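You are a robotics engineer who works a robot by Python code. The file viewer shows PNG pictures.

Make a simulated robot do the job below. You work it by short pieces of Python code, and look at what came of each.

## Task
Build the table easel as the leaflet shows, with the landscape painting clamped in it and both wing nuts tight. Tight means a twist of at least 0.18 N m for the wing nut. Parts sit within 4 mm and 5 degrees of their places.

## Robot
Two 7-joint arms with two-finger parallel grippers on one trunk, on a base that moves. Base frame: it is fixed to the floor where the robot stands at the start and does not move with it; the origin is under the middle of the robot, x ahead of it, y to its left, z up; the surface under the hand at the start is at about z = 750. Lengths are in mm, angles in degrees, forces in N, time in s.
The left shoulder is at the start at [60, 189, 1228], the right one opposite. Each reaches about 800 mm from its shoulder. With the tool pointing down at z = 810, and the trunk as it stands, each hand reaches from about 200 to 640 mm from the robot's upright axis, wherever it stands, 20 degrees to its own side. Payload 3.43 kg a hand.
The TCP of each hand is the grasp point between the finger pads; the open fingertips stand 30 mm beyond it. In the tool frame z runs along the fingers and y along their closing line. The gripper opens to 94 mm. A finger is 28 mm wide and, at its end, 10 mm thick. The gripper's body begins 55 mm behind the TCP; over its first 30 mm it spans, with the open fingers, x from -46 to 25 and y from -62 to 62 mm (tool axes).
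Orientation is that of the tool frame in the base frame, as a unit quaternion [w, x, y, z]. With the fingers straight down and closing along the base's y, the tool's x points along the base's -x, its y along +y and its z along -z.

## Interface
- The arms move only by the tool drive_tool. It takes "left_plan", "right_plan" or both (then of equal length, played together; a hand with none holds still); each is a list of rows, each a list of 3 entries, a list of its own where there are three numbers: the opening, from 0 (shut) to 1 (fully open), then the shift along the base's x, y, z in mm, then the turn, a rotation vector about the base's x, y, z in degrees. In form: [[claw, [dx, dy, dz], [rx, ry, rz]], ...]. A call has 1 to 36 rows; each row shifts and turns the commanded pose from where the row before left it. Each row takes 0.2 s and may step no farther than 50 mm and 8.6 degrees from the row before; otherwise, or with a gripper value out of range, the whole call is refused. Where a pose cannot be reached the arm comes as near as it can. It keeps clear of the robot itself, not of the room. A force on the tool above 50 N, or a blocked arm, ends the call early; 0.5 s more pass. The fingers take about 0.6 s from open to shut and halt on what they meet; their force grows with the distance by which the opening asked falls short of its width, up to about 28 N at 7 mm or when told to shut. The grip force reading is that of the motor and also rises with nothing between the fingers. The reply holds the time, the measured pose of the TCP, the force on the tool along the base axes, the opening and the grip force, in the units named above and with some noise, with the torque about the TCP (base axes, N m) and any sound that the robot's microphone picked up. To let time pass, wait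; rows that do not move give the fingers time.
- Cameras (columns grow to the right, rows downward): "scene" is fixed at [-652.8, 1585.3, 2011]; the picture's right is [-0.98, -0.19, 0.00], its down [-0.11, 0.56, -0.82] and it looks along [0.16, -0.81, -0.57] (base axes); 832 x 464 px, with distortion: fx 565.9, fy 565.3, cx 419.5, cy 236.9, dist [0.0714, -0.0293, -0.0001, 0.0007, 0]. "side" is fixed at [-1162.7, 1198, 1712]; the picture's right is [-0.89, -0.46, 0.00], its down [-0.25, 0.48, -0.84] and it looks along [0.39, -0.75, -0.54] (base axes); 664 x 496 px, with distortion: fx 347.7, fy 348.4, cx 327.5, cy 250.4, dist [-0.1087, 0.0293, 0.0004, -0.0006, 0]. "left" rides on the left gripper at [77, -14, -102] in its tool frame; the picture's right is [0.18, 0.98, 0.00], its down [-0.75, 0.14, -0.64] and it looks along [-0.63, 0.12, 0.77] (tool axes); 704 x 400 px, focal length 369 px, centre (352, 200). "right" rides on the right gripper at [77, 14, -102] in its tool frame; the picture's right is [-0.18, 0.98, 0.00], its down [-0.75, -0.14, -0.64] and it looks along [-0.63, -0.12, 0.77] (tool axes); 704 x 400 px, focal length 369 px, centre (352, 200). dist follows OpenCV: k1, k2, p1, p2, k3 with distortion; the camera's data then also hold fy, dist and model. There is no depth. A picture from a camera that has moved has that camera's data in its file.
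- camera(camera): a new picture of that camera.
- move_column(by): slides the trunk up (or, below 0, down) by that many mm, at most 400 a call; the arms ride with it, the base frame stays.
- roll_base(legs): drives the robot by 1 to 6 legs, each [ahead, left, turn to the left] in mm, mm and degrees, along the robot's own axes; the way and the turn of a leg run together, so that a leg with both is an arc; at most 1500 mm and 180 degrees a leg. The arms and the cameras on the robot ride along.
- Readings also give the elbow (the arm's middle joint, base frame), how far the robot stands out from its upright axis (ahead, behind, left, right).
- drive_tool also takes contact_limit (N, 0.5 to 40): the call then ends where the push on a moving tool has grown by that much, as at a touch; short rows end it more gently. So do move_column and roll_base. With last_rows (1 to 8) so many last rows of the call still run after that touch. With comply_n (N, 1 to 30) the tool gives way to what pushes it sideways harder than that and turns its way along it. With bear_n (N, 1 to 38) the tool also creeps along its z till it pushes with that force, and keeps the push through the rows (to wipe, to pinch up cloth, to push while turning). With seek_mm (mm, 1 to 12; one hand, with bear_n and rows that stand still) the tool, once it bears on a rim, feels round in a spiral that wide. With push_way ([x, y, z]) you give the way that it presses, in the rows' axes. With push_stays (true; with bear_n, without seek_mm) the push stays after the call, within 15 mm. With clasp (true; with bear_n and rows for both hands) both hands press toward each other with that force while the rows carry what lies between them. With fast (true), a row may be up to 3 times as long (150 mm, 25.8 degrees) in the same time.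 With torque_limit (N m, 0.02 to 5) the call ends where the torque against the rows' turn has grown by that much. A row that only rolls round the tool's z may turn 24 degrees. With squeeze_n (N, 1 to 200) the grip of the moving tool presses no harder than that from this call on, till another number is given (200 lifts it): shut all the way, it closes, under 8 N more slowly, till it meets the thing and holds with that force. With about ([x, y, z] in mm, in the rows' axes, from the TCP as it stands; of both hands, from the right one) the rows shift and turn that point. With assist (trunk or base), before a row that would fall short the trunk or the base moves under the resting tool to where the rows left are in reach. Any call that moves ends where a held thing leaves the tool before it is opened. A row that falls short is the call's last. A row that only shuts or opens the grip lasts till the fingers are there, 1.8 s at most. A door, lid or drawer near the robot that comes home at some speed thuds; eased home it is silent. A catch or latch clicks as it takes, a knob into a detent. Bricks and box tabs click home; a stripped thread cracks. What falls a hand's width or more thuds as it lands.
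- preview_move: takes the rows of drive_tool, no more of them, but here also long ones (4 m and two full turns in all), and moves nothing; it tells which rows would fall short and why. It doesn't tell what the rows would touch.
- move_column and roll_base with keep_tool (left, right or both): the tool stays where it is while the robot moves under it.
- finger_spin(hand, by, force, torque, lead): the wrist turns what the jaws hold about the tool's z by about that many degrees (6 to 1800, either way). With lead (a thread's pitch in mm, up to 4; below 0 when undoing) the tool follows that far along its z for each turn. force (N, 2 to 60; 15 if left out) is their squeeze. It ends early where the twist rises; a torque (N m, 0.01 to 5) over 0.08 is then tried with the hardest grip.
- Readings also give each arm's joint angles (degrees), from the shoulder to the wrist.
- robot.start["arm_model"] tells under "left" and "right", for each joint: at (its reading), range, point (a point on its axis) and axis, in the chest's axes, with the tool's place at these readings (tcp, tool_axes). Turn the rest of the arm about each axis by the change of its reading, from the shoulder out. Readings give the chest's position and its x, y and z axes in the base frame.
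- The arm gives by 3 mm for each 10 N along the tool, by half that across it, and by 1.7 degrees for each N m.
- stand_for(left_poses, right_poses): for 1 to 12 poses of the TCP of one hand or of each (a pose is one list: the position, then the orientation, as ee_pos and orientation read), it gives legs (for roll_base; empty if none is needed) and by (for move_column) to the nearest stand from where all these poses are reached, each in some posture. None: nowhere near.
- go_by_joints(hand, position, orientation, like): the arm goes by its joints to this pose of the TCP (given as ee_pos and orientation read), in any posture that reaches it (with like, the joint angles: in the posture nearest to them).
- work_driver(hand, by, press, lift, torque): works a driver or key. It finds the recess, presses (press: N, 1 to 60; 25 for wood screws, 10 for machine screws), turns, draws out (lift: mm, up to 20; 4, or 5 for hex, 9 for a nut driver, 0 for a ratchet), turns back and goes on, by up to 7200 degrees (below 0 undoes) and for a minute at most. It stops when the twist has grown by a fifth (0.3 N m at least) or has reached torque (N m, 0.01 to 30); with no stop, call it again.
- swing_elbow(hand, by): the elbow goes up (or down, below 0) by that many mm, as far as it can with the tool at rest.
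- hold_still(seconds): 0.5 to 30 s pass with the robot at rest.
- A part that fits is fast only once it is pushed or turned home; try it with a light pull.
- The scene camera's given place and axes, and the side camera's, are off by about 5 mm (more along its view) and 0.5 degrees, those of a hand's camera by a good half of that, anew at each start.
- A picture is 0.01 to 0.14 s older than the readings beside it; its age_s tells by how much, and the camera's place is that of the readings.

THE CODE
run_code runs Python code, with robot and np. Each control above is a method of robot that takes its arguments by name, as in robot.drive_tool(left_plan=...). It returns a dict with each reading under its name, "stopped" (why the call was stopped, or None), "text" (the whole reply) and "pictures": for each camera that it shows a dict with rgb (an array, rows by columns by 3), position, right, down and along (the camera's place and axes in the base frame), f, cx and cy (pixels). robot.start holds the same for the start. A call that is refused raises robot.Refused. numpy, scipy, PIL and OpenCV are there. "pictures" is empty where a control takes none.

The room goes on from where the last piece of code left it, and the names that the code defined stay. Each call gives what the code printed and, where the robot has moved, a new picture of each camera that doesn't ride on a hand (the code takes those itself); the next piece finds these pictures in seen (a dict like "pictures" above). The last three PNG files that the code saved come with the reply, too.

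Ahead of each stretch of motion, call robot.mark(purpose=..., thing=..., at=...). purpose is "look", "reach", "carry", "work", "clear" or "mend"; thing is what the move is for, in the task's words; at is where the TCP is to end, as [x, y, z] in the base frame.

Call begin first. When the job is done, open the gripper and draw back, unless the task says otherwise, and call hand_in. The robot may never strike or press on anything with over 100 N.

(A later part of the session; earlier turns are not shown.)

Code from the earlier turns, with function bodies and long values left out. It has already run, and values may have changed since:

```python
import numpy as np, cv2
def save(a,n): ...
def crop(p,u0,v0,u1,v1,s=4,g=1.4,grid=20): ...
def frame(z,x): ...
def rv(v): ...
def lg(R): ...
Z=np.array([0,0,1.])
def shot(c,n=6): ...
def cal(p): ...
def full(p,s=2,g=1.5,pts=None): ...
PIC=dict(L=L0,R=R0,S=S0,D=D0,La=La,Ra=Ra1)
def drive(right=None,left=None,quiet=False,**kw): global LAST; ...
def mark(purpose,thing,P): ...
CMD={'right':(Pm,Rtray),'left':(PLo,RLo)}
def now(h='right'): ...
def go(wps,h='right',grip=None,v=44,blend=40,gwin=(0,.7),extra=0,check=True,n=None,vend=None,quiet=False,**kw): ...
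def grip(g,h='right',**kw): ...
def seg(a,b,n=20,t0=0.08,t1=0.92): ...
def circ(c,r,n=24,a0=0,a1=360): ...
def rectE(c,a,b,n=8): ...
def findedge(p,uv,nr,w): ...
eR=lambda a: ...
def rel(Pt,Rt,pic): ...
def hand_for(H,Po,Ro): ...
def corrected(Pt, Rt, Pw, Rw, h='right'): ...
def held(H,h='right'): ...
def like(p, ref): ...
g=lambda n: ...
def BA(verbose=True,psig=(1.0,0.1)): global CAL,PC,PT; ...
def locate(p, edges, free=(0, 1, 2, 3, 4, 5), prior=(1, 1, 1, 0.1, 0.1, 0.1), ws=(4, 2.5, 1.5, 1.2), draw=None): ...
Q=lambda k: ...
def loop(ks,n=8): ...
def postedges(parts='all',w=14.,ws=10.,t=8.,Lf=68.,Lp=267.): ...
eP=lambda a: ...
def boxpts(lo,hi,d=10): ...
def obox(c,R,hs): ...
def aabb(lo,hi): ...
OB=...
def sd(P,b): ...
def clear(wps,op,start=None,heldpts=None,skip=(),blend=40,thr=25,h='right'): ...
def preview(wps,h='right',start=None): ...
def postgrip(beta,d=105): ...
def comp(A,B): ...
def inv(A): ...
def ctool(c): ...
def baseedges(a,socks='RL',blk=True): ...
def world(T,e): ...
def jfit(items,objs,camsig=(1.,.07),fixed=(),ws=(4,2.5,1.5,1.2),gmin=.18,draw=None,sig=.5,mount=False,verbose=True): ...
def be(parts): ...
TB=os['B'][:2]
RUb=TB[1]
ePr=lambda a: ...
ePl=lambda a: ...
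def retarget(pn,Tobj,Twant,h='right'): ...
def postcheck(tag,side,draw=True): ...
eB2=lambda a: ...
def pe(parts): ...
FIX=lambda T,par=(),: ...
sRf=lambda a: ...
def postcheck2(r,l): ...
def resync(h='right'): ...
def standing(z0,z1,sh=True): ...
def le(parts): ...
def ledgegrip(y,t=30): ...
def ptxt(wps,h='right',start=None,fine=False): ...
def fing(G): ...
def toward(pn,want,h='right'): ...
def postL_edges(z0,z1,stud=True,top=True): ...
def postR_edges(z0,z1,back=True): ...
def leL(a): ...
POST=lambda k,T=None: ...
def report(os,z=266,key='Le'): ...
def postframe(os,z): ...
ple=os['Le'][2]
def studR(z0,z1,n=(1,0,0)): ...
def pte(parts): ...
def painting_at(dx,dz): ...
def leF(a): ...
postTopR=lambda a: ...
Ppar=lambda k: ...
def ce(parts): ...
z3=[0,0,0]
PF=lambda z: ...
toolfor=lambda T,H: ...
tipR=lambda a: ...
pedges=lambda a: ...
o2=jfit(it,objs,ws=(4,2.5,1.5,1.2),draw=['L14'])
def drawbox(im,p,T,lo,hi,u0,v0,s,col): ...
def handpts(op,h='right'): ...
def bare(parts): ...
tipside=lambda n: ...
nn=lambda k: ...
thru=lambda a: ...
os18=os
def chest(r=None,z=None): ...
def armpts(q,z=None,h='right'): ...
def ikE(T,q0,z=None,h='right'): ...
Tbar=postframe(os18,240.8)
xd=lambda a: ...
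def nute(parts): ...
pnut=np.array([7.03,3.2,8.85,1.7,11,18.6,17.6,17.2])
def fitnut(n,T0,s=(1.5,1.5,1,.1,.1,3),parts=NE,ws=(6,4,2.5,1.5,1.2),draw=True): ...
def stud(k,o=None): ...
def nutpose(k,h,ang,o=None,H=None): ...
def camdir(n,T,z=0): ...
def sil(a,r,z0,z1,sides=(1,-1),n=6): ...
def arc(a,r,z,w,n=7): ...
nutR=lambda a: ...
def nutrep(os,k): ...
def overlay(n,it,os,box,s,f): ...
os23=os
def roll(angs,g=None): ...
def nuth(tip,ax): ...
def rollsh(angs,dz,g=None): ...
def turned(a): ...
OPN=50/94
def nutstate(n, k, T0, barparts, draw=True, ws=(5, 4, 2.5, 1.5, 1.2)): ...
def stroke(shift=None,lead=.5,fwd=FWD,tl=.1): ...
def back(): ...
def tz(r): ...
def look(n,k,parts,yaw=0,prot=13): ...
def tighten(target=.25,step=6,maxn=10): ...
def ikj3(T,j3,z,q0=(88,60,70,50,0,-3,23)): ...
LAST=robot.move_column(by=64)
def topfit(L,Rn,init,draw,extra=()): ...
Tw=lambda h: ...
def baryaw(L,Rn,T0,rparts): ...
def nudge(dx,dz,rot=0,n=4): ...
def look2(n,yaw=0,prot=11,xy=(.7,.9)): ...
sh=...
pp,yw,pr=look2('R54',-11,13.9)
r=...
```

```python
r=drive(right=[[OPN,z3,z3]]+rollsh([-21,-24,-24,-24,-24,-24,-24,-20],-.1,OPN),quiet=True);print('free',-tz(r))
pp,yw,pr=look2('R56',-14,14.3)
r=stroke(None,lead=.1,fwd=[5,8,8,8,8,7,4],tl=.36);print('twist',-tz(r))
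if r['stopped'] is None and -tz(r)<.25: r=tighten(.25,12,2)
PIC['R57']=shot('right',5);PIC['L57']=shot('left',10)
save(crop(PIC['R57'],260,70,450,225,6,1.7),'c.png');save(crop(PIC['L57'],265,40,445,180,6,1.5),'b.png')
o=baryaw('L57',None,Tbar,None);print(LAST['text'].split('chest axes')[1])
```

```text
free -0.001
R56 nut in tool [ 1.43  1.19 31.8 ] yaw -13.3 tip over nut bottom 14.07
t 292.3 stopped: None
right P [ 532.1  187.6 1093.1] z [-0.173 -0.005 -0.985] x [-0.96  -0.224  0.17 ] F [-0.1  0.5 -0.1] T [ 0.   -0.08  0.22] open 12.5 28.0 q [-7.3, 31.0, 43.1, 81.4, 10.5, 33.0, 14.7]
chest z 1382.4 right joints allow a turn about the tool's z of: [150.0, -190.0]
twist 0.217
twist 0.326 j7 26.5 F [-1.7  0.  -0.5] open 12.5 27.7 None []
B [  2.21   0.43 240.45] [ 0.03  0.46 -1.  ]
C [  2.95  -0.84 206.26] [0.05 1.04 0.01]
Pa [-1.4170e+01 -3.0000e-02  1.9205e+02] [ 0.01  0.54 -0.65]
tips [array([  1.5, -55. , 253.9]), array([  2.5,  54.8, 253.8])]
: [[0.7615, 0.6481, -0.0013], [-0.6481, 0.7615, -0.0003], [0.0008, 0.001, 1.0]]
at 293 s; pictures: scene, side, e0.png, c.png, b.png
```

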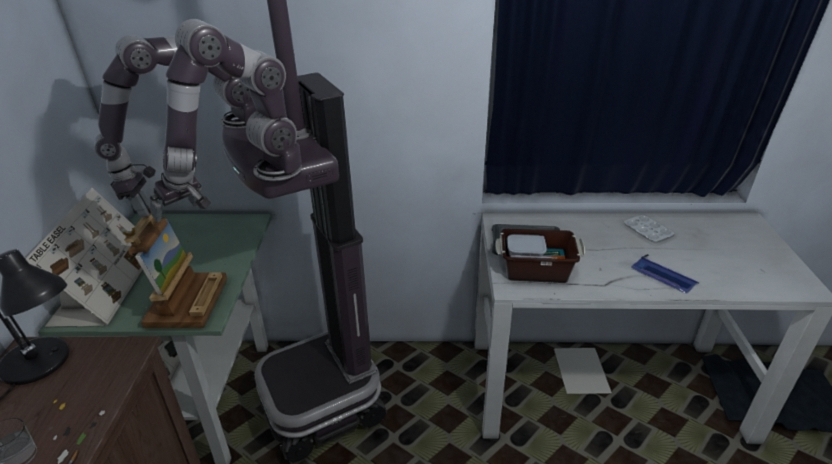

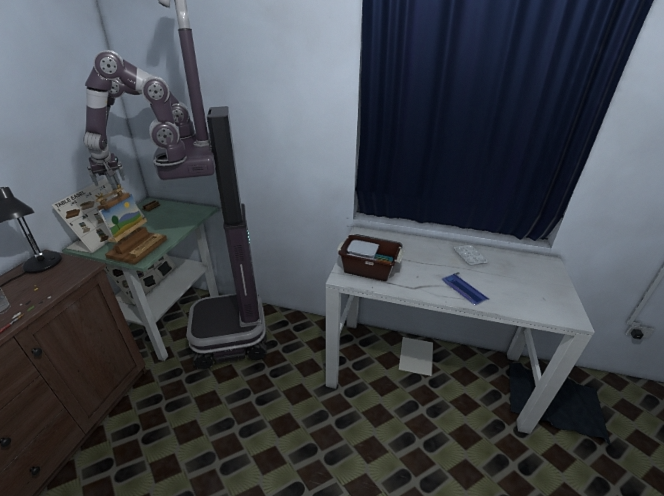

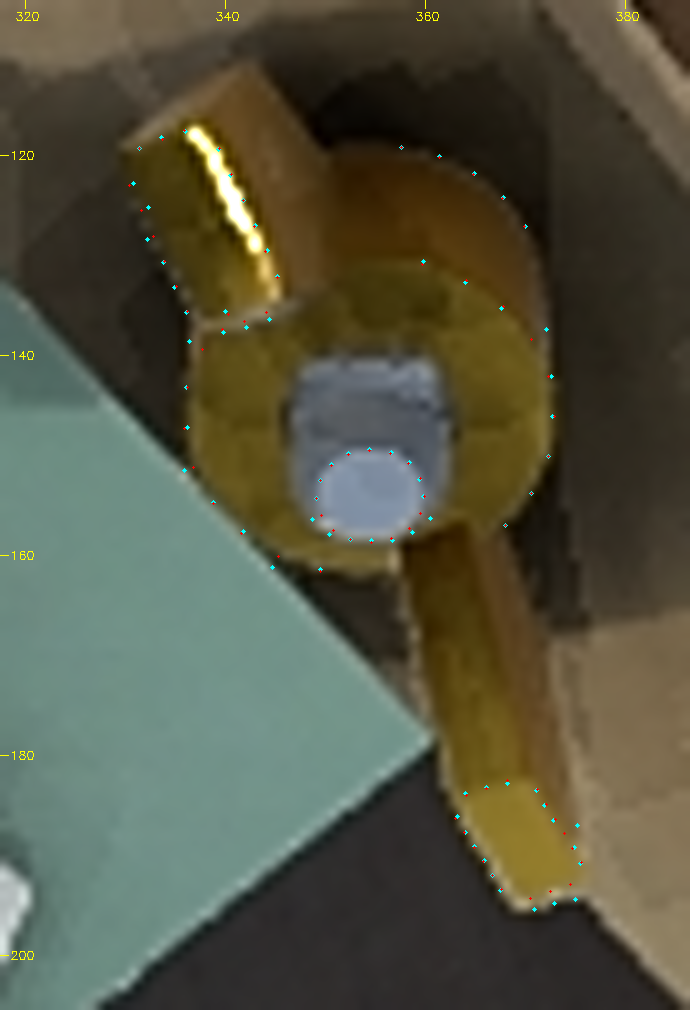

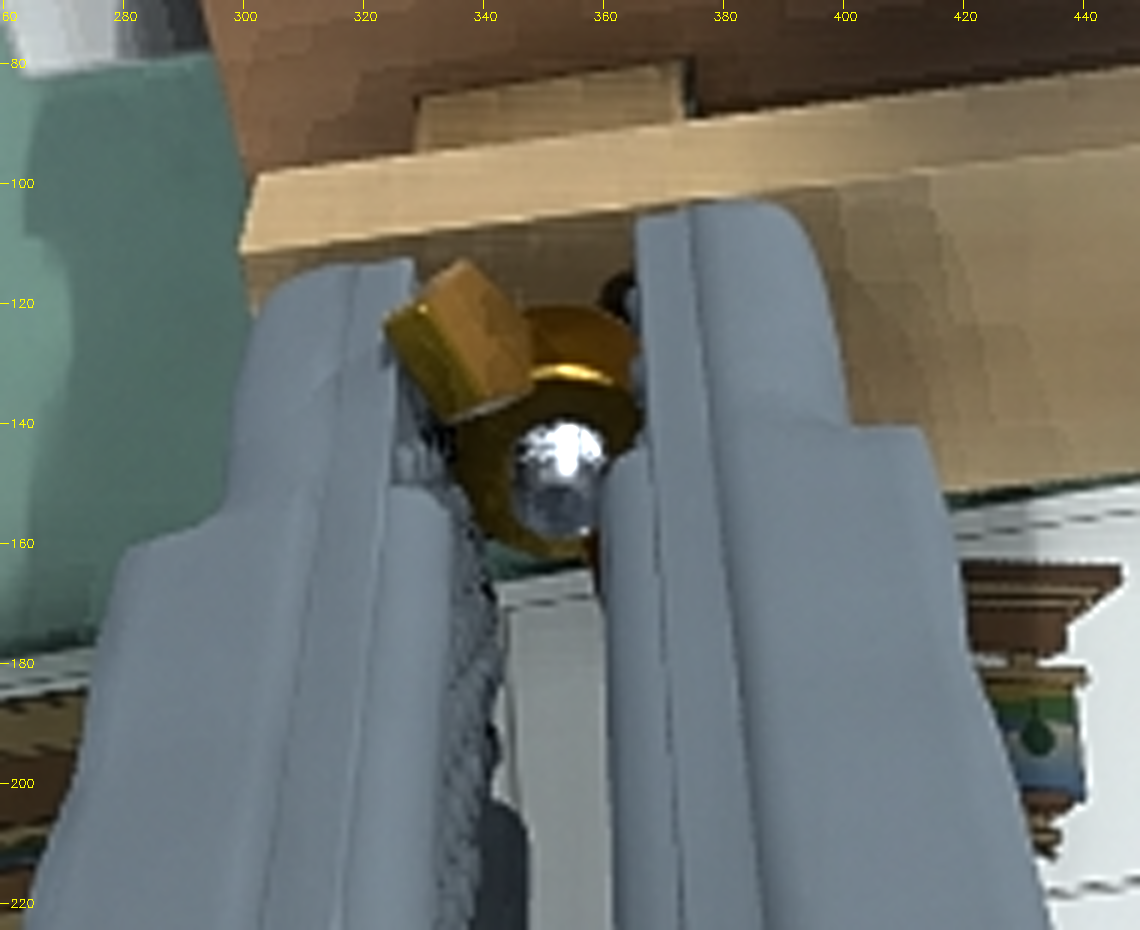

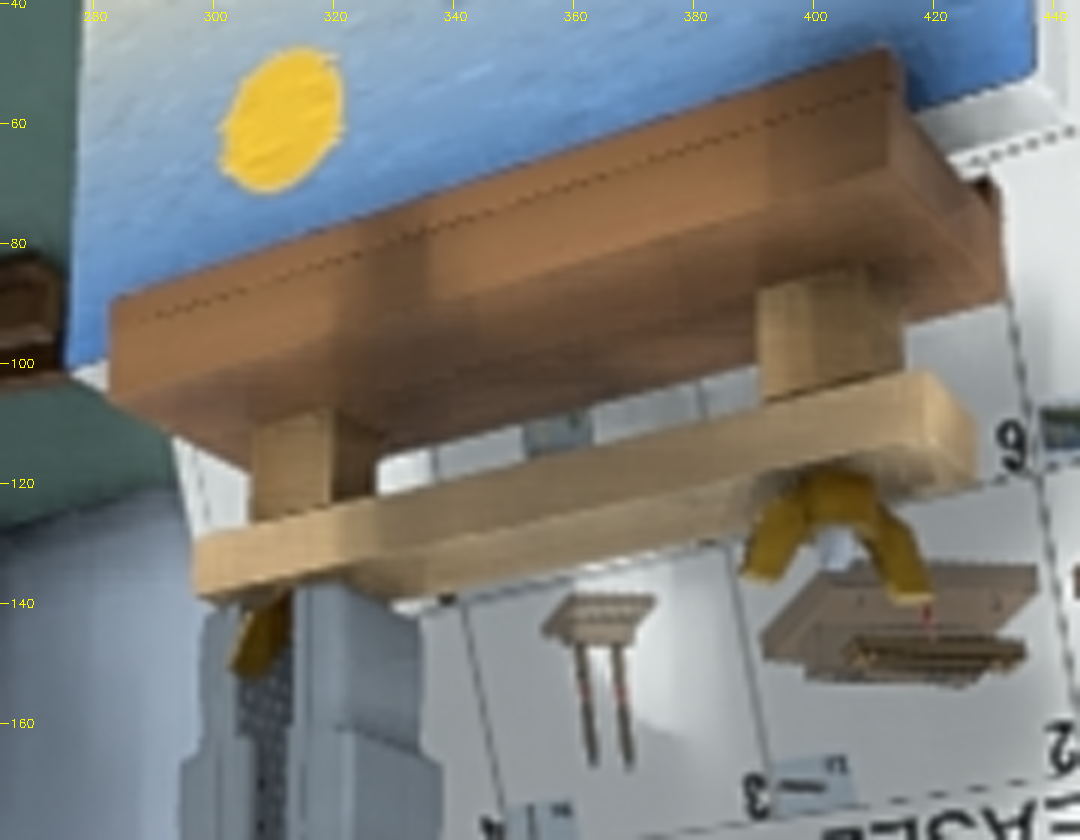

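```python
CMD['right']=now('right');P0,R0=CMD['right']
for PE in([440,90,1195],[460,70,1190],[470,60,1180]):
    wps=[(P0-R0[:,2]*65,R0,35),(np.array(PE,float),frame(-Z,xd(205)))]
    t=ptxt(wps,fine=True);print(PE,t[:100])
    if 'every row' in t: break
OB['nutR']=obox(P0+R0[:,2]*23,R0,[18,7,10]);clear(wps,44,thr=40)
assert 'every row' in t
mark('clear','wing nut',wps[-1][0])
r=grip(44/94,quiet=True)
r=go(wps,grip=1.,gwin=(.35,1.),extra=1)
PIC['R58']=shot('right',8);PIC['L58']=shot('left',10);PIC['S58']=shot('scene',8)
save(full(PIC['R58']),'a.png');save(crop(PIC['L58'],255,0,455,170,6,1.5),'b.png');save(crop(PIC['S58'],95,180,275,345,6,1.7),'c.png')
```

```text
[440, 90, 1195] every row is in reach
clearance {'fingers-postR': (15.5, 0.0), 'fingers-studR': (17.5, 0.03), 'fingers-clampup': (34.9, 0.0), 'fingers-barup': (0.3, 0.0), 'fingers-nutR': (15.0, 0.08)}
t 295.8 stopped: None
right P [ 438.9   87.6 1196.4] z [ 0.007  0.011 -1.   ] x [-0.911 -0.413 -0.011] F [-0.4 -0.4 -0.4] T [-0.01  0.   -0.03] open 93.9 0.1 q [-6.3, -8.7, 49.1, 121.3, 0.5, 17.6, 10.9]
chest z 1390.8 right joints allow a turn about the tool's z of: [160.0, -180.0]
at 296 s; pictures: scene, side, a.png, b.png, c.png
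```

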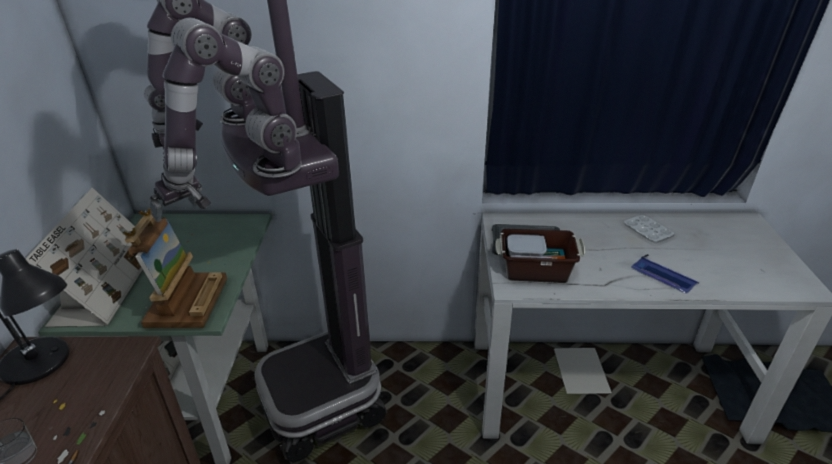

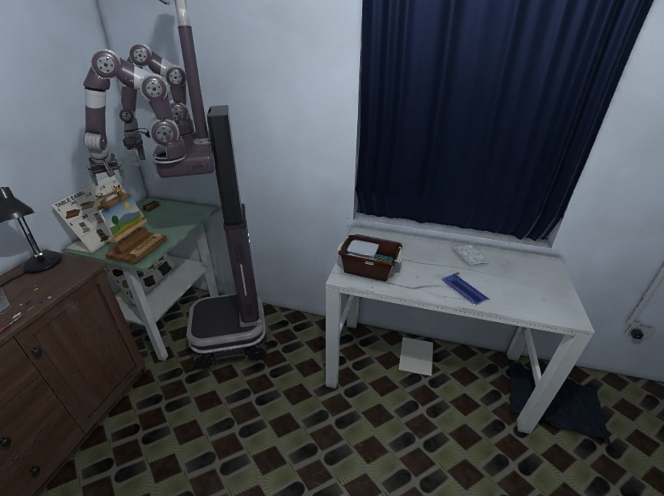

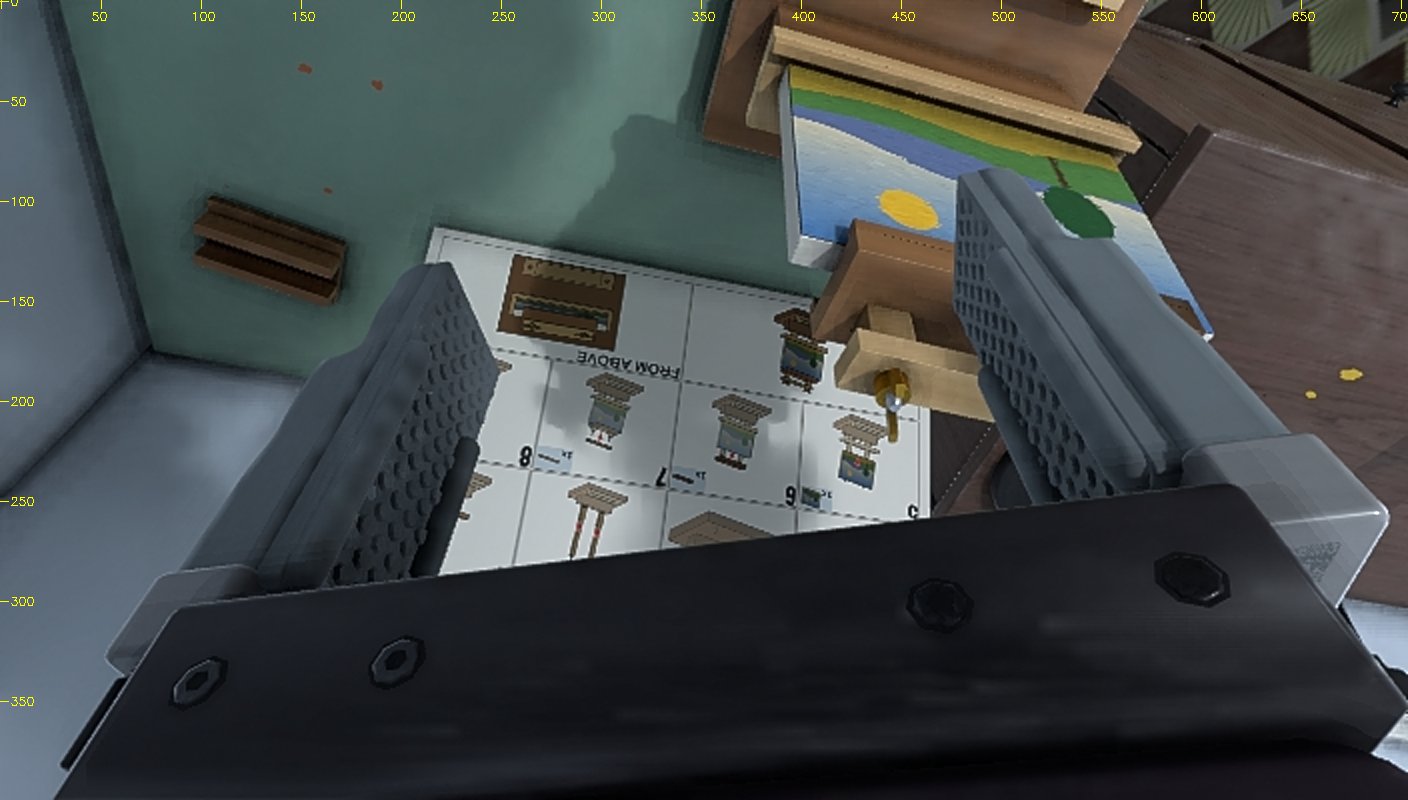

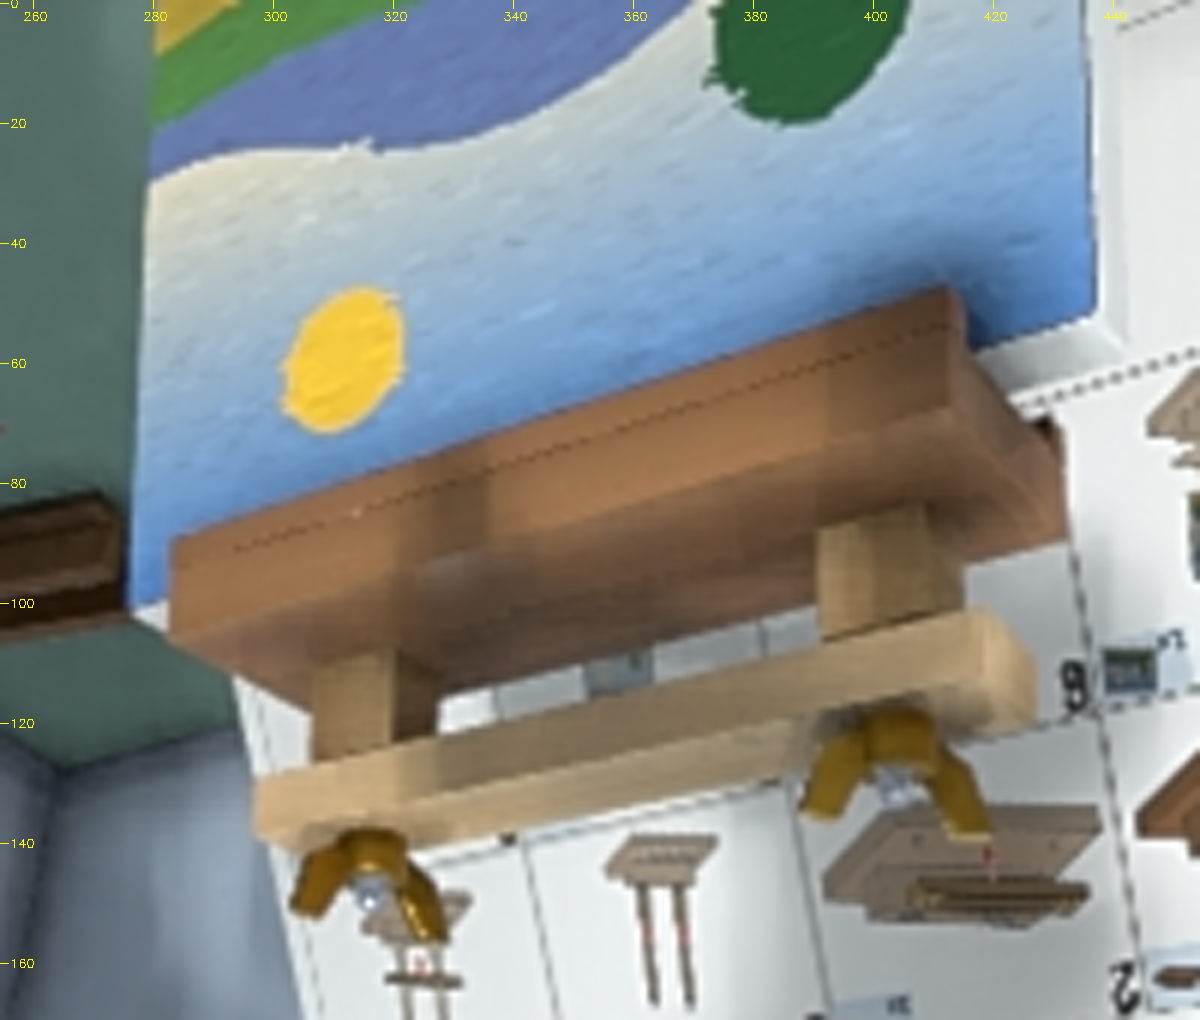

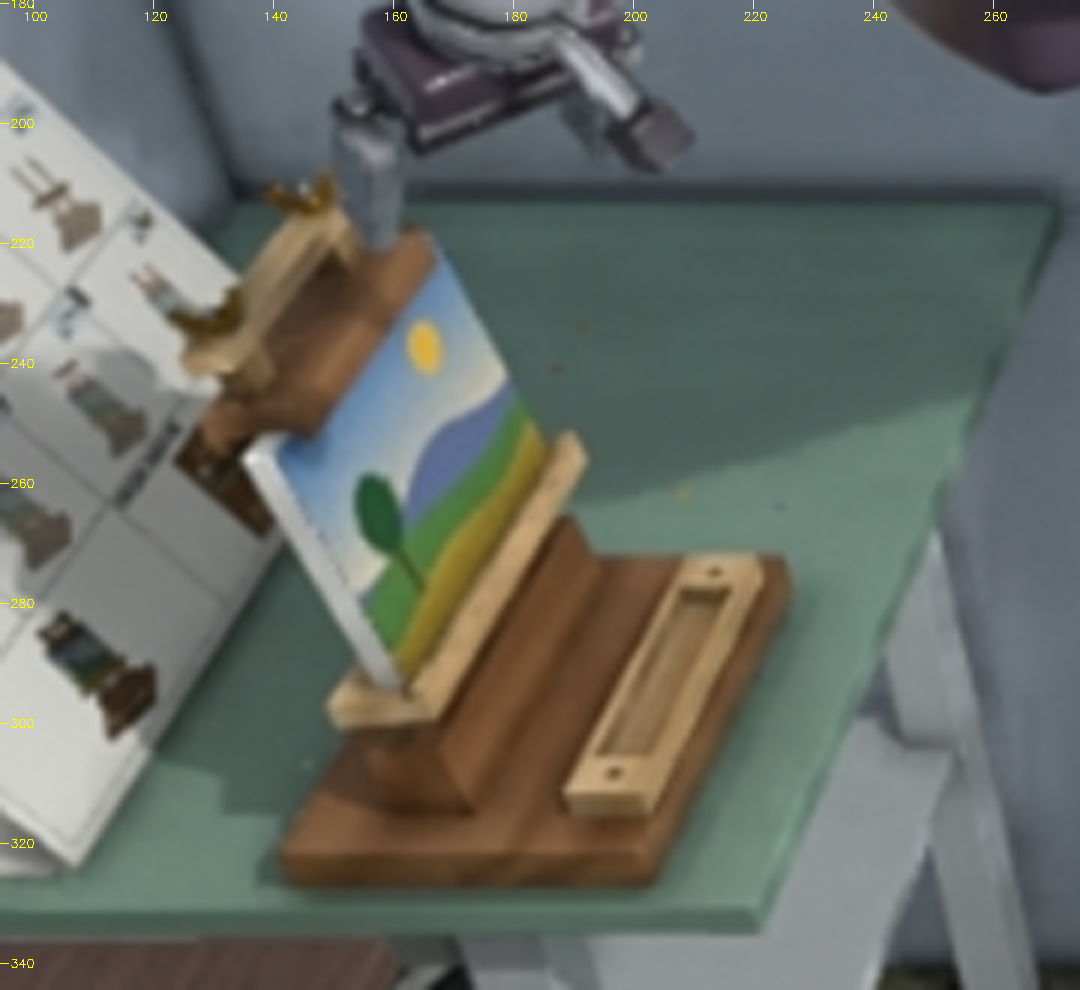

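```python
pR=lambda a:np.vstack([seg([-7.5,-100,-140],[-7.5,-100,-5],14),seg([7.5,-100,-140],[7.5,-100,-5],14),seg([-7.5,-100,0],[7.5,-100,0],4),seg([-7.5,-100,0],[-7.5,-85,0],4),seg([-7.5,100,-125],[-7.5,100,-10],10)])
it=[('L58','B',bare('front=-73:45 fbot=-73:40 eLb vL vR')),('L58','C',ce('front=-78:80 fbot=-78:80 eL')),('L58','Pa',pedges),('L58','PL',postL_edges(252,262,stud=False,top=False)),('L58','PR',postR_edges(252,260,back=False)),
    ('R58','Pa',pR),('R58','B',bare('front=-73:-20 back=-73:-15 eR')),('R58','C',ce('eR front=-78:-30')),('R58','Le',np.vstack([seg([-33,-110,8],[-33,-110,8.01],2)[:0],le('front' )(ple) if False else np.zeros((0,6))]) if False else np.zeros((0,6)))]
it=it[:-1]
o=jfit(it,{'B':dict(T=o['B'][:2],s=[2,1,.5,.15,.5,2],par=os18['B'][2],ps=[.03,.03,.1,.1]),'C':dict(T=o['C'][:2],s=[2,1,.7,.3,.5,2],par=o2['C'][2],ps=[.05]*8),'Pa':dict(T=o['Pa'][:2],s=[2,2,.7,.3,1.5,2]),
      'PL':dict(T=os23['PL'][:2],s=[.15,.15,.2,.3,.15,1],par=[8,10,265.3,293],ps=[.1,.1,.5,.3]),'PR':dict(T=os18['PR'][:2],s=[.15,.15,.2,.3,.5,1],par=[8,10,265.3,293],ps=[.1,.1,.5,.3])},ws=(4,2.5,1.5,1.2),draw=['R58'])
for k in('B','C','Pa'): d=comp(inv(TB),o[k][:2]);print(k,d[0].round(2),lg(d[1]).round(2))
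print('painting foot in B',(RUb.T@(o['Pa'][0]-150*o['Pa'][1][:,2]-TB[0])).round(1),'painting top in clamp',comp(inv(o['C'][:2]),o['Pa'][:2])[0].round(1))
print('tips',[(RUb.T@(stud(k,o)[0]-TB[0])).round(1) for k in('PR','PL')])
save(crop(PIC['R58'],360,0,460,90,10,1.6),'a.png')
```

```text
med [('L58', 'B', 63, 0.16), ('L58', 'C', 48, 0.16), ('L58', 'Pa', 27, 0.12), ('L58', 'PL', 37, 0.09), ('L58', 'PR', 24, 0.04), ('R58', 'Pa', 46, 0.17), ('R58', 'B', 29, 0.22), ('R58', 'C', 14, 0.15)]
  L58 [ 0.22  0.66  0.69 -0.03  0.01  0.  ]
  R58 [-0.94 -0.34 -0.2  -0.   -0.02  0.  ]
  B [-0.29  0.2  -0.34 -0.03  0.24  0.04  0.   -0.    0.05 -0.05] sd [0.71 0.49 0.35 0.13 0.41 0.29 0.03 0.03 0.09 0.09]
  C [-0.85  0.92  0.31  0.01  0.06  0.22  0.   -0.   -0.   -0.   -0.01  0.01
  0.01 -0.  ] sd [0.73 0.52 0.41 0.23 0.41 0.34 0.05 0.05 0.05 0.05 0.05 0.05 0.05 0.05]
  Pa [-0.52  0.62  0.14 -0.05 -0.12  0.22] sd [0.68 0.49 0.4  0.15 0.28 0.14]
  PL [-0.    0.   -0.   -0.03 -0.02 -0.45  0.    0.06  0.    0.  ] sd [0.15 0.15 0.2  0.13 0.15 0.78 0.1  0.08 0.5  0.3 ]
  PR [-0.   -0.   -0.    0.02 -0.08 -0.14  0.    0.01  0.    0.  ] sd [0.15 0.15 0.2  0.24 0.32 0.81 0.1  0.09 0.5  0.3 ]
B [  1.93   0.63 240.12] [ 0.    0.69 -0.96]
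C [2.1000e+00 9.0000e-02 2.0658e+02] [0.06 1.1  0.22]
Pa [-14.69   0.59 192.2 ] [-0.04  0.42 -0.43]
painting foot in B [-15.8   0.5  42.2] painting top in clamp [-16.5   0.6 -14.7]
tips [array([  2.5, -55.2, 253.9]), array([  2.5,  55. , 253.8])]
at 296 s; pictures: e0.png, a.png
```

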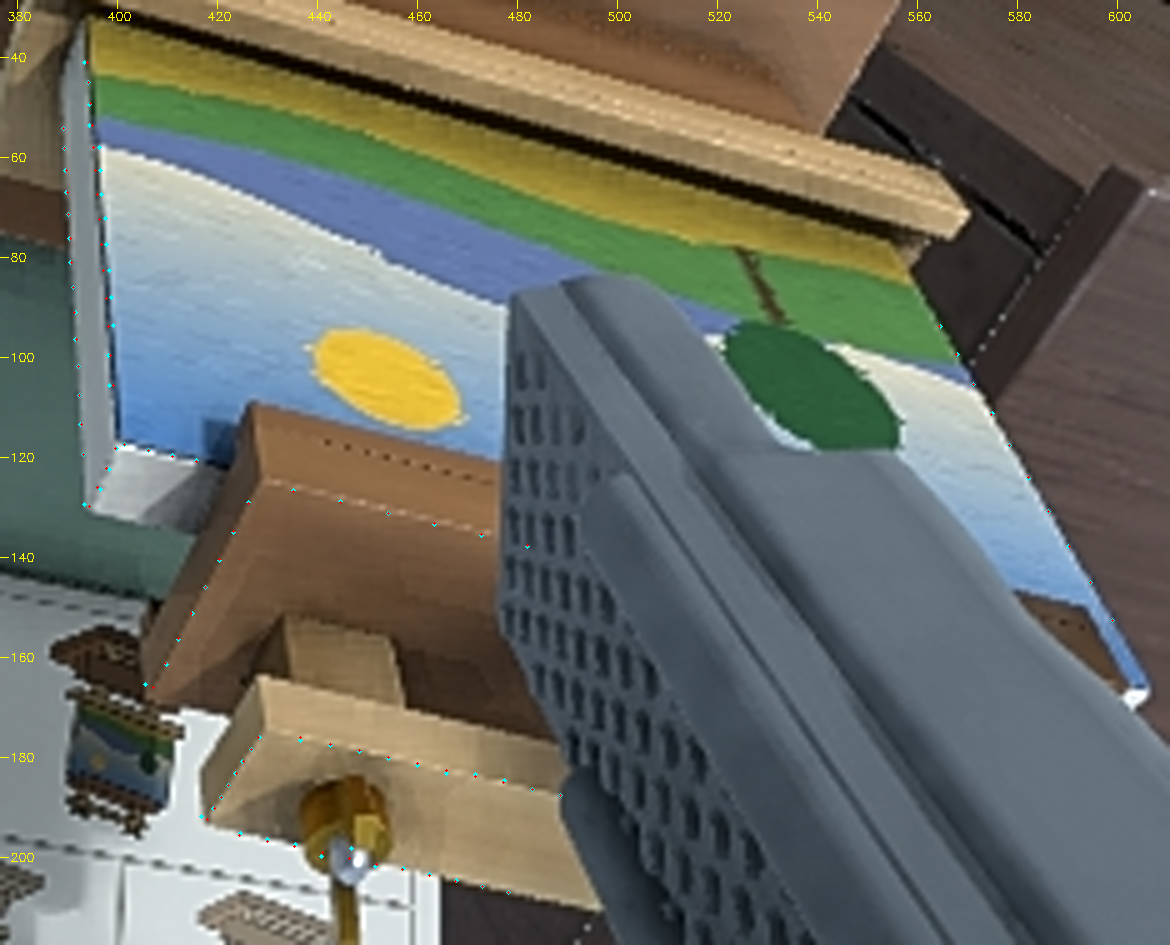

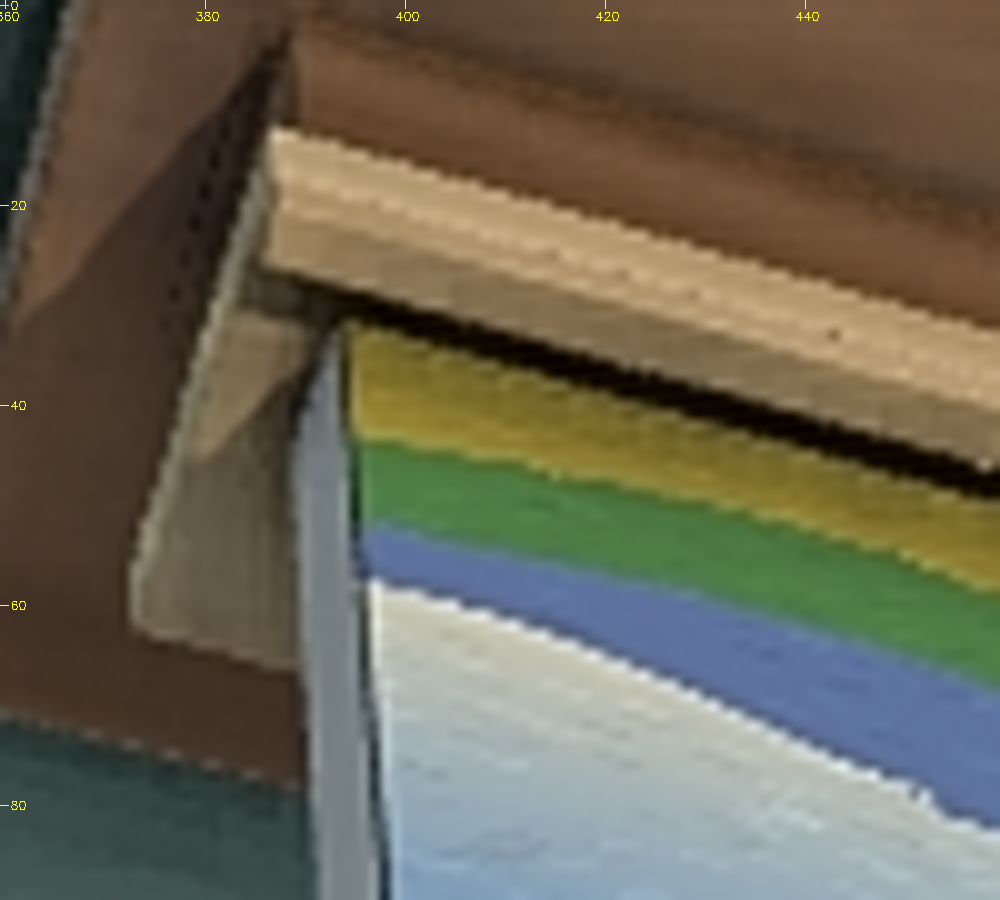

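Request:
hand_in()

```text
Handed in.
```

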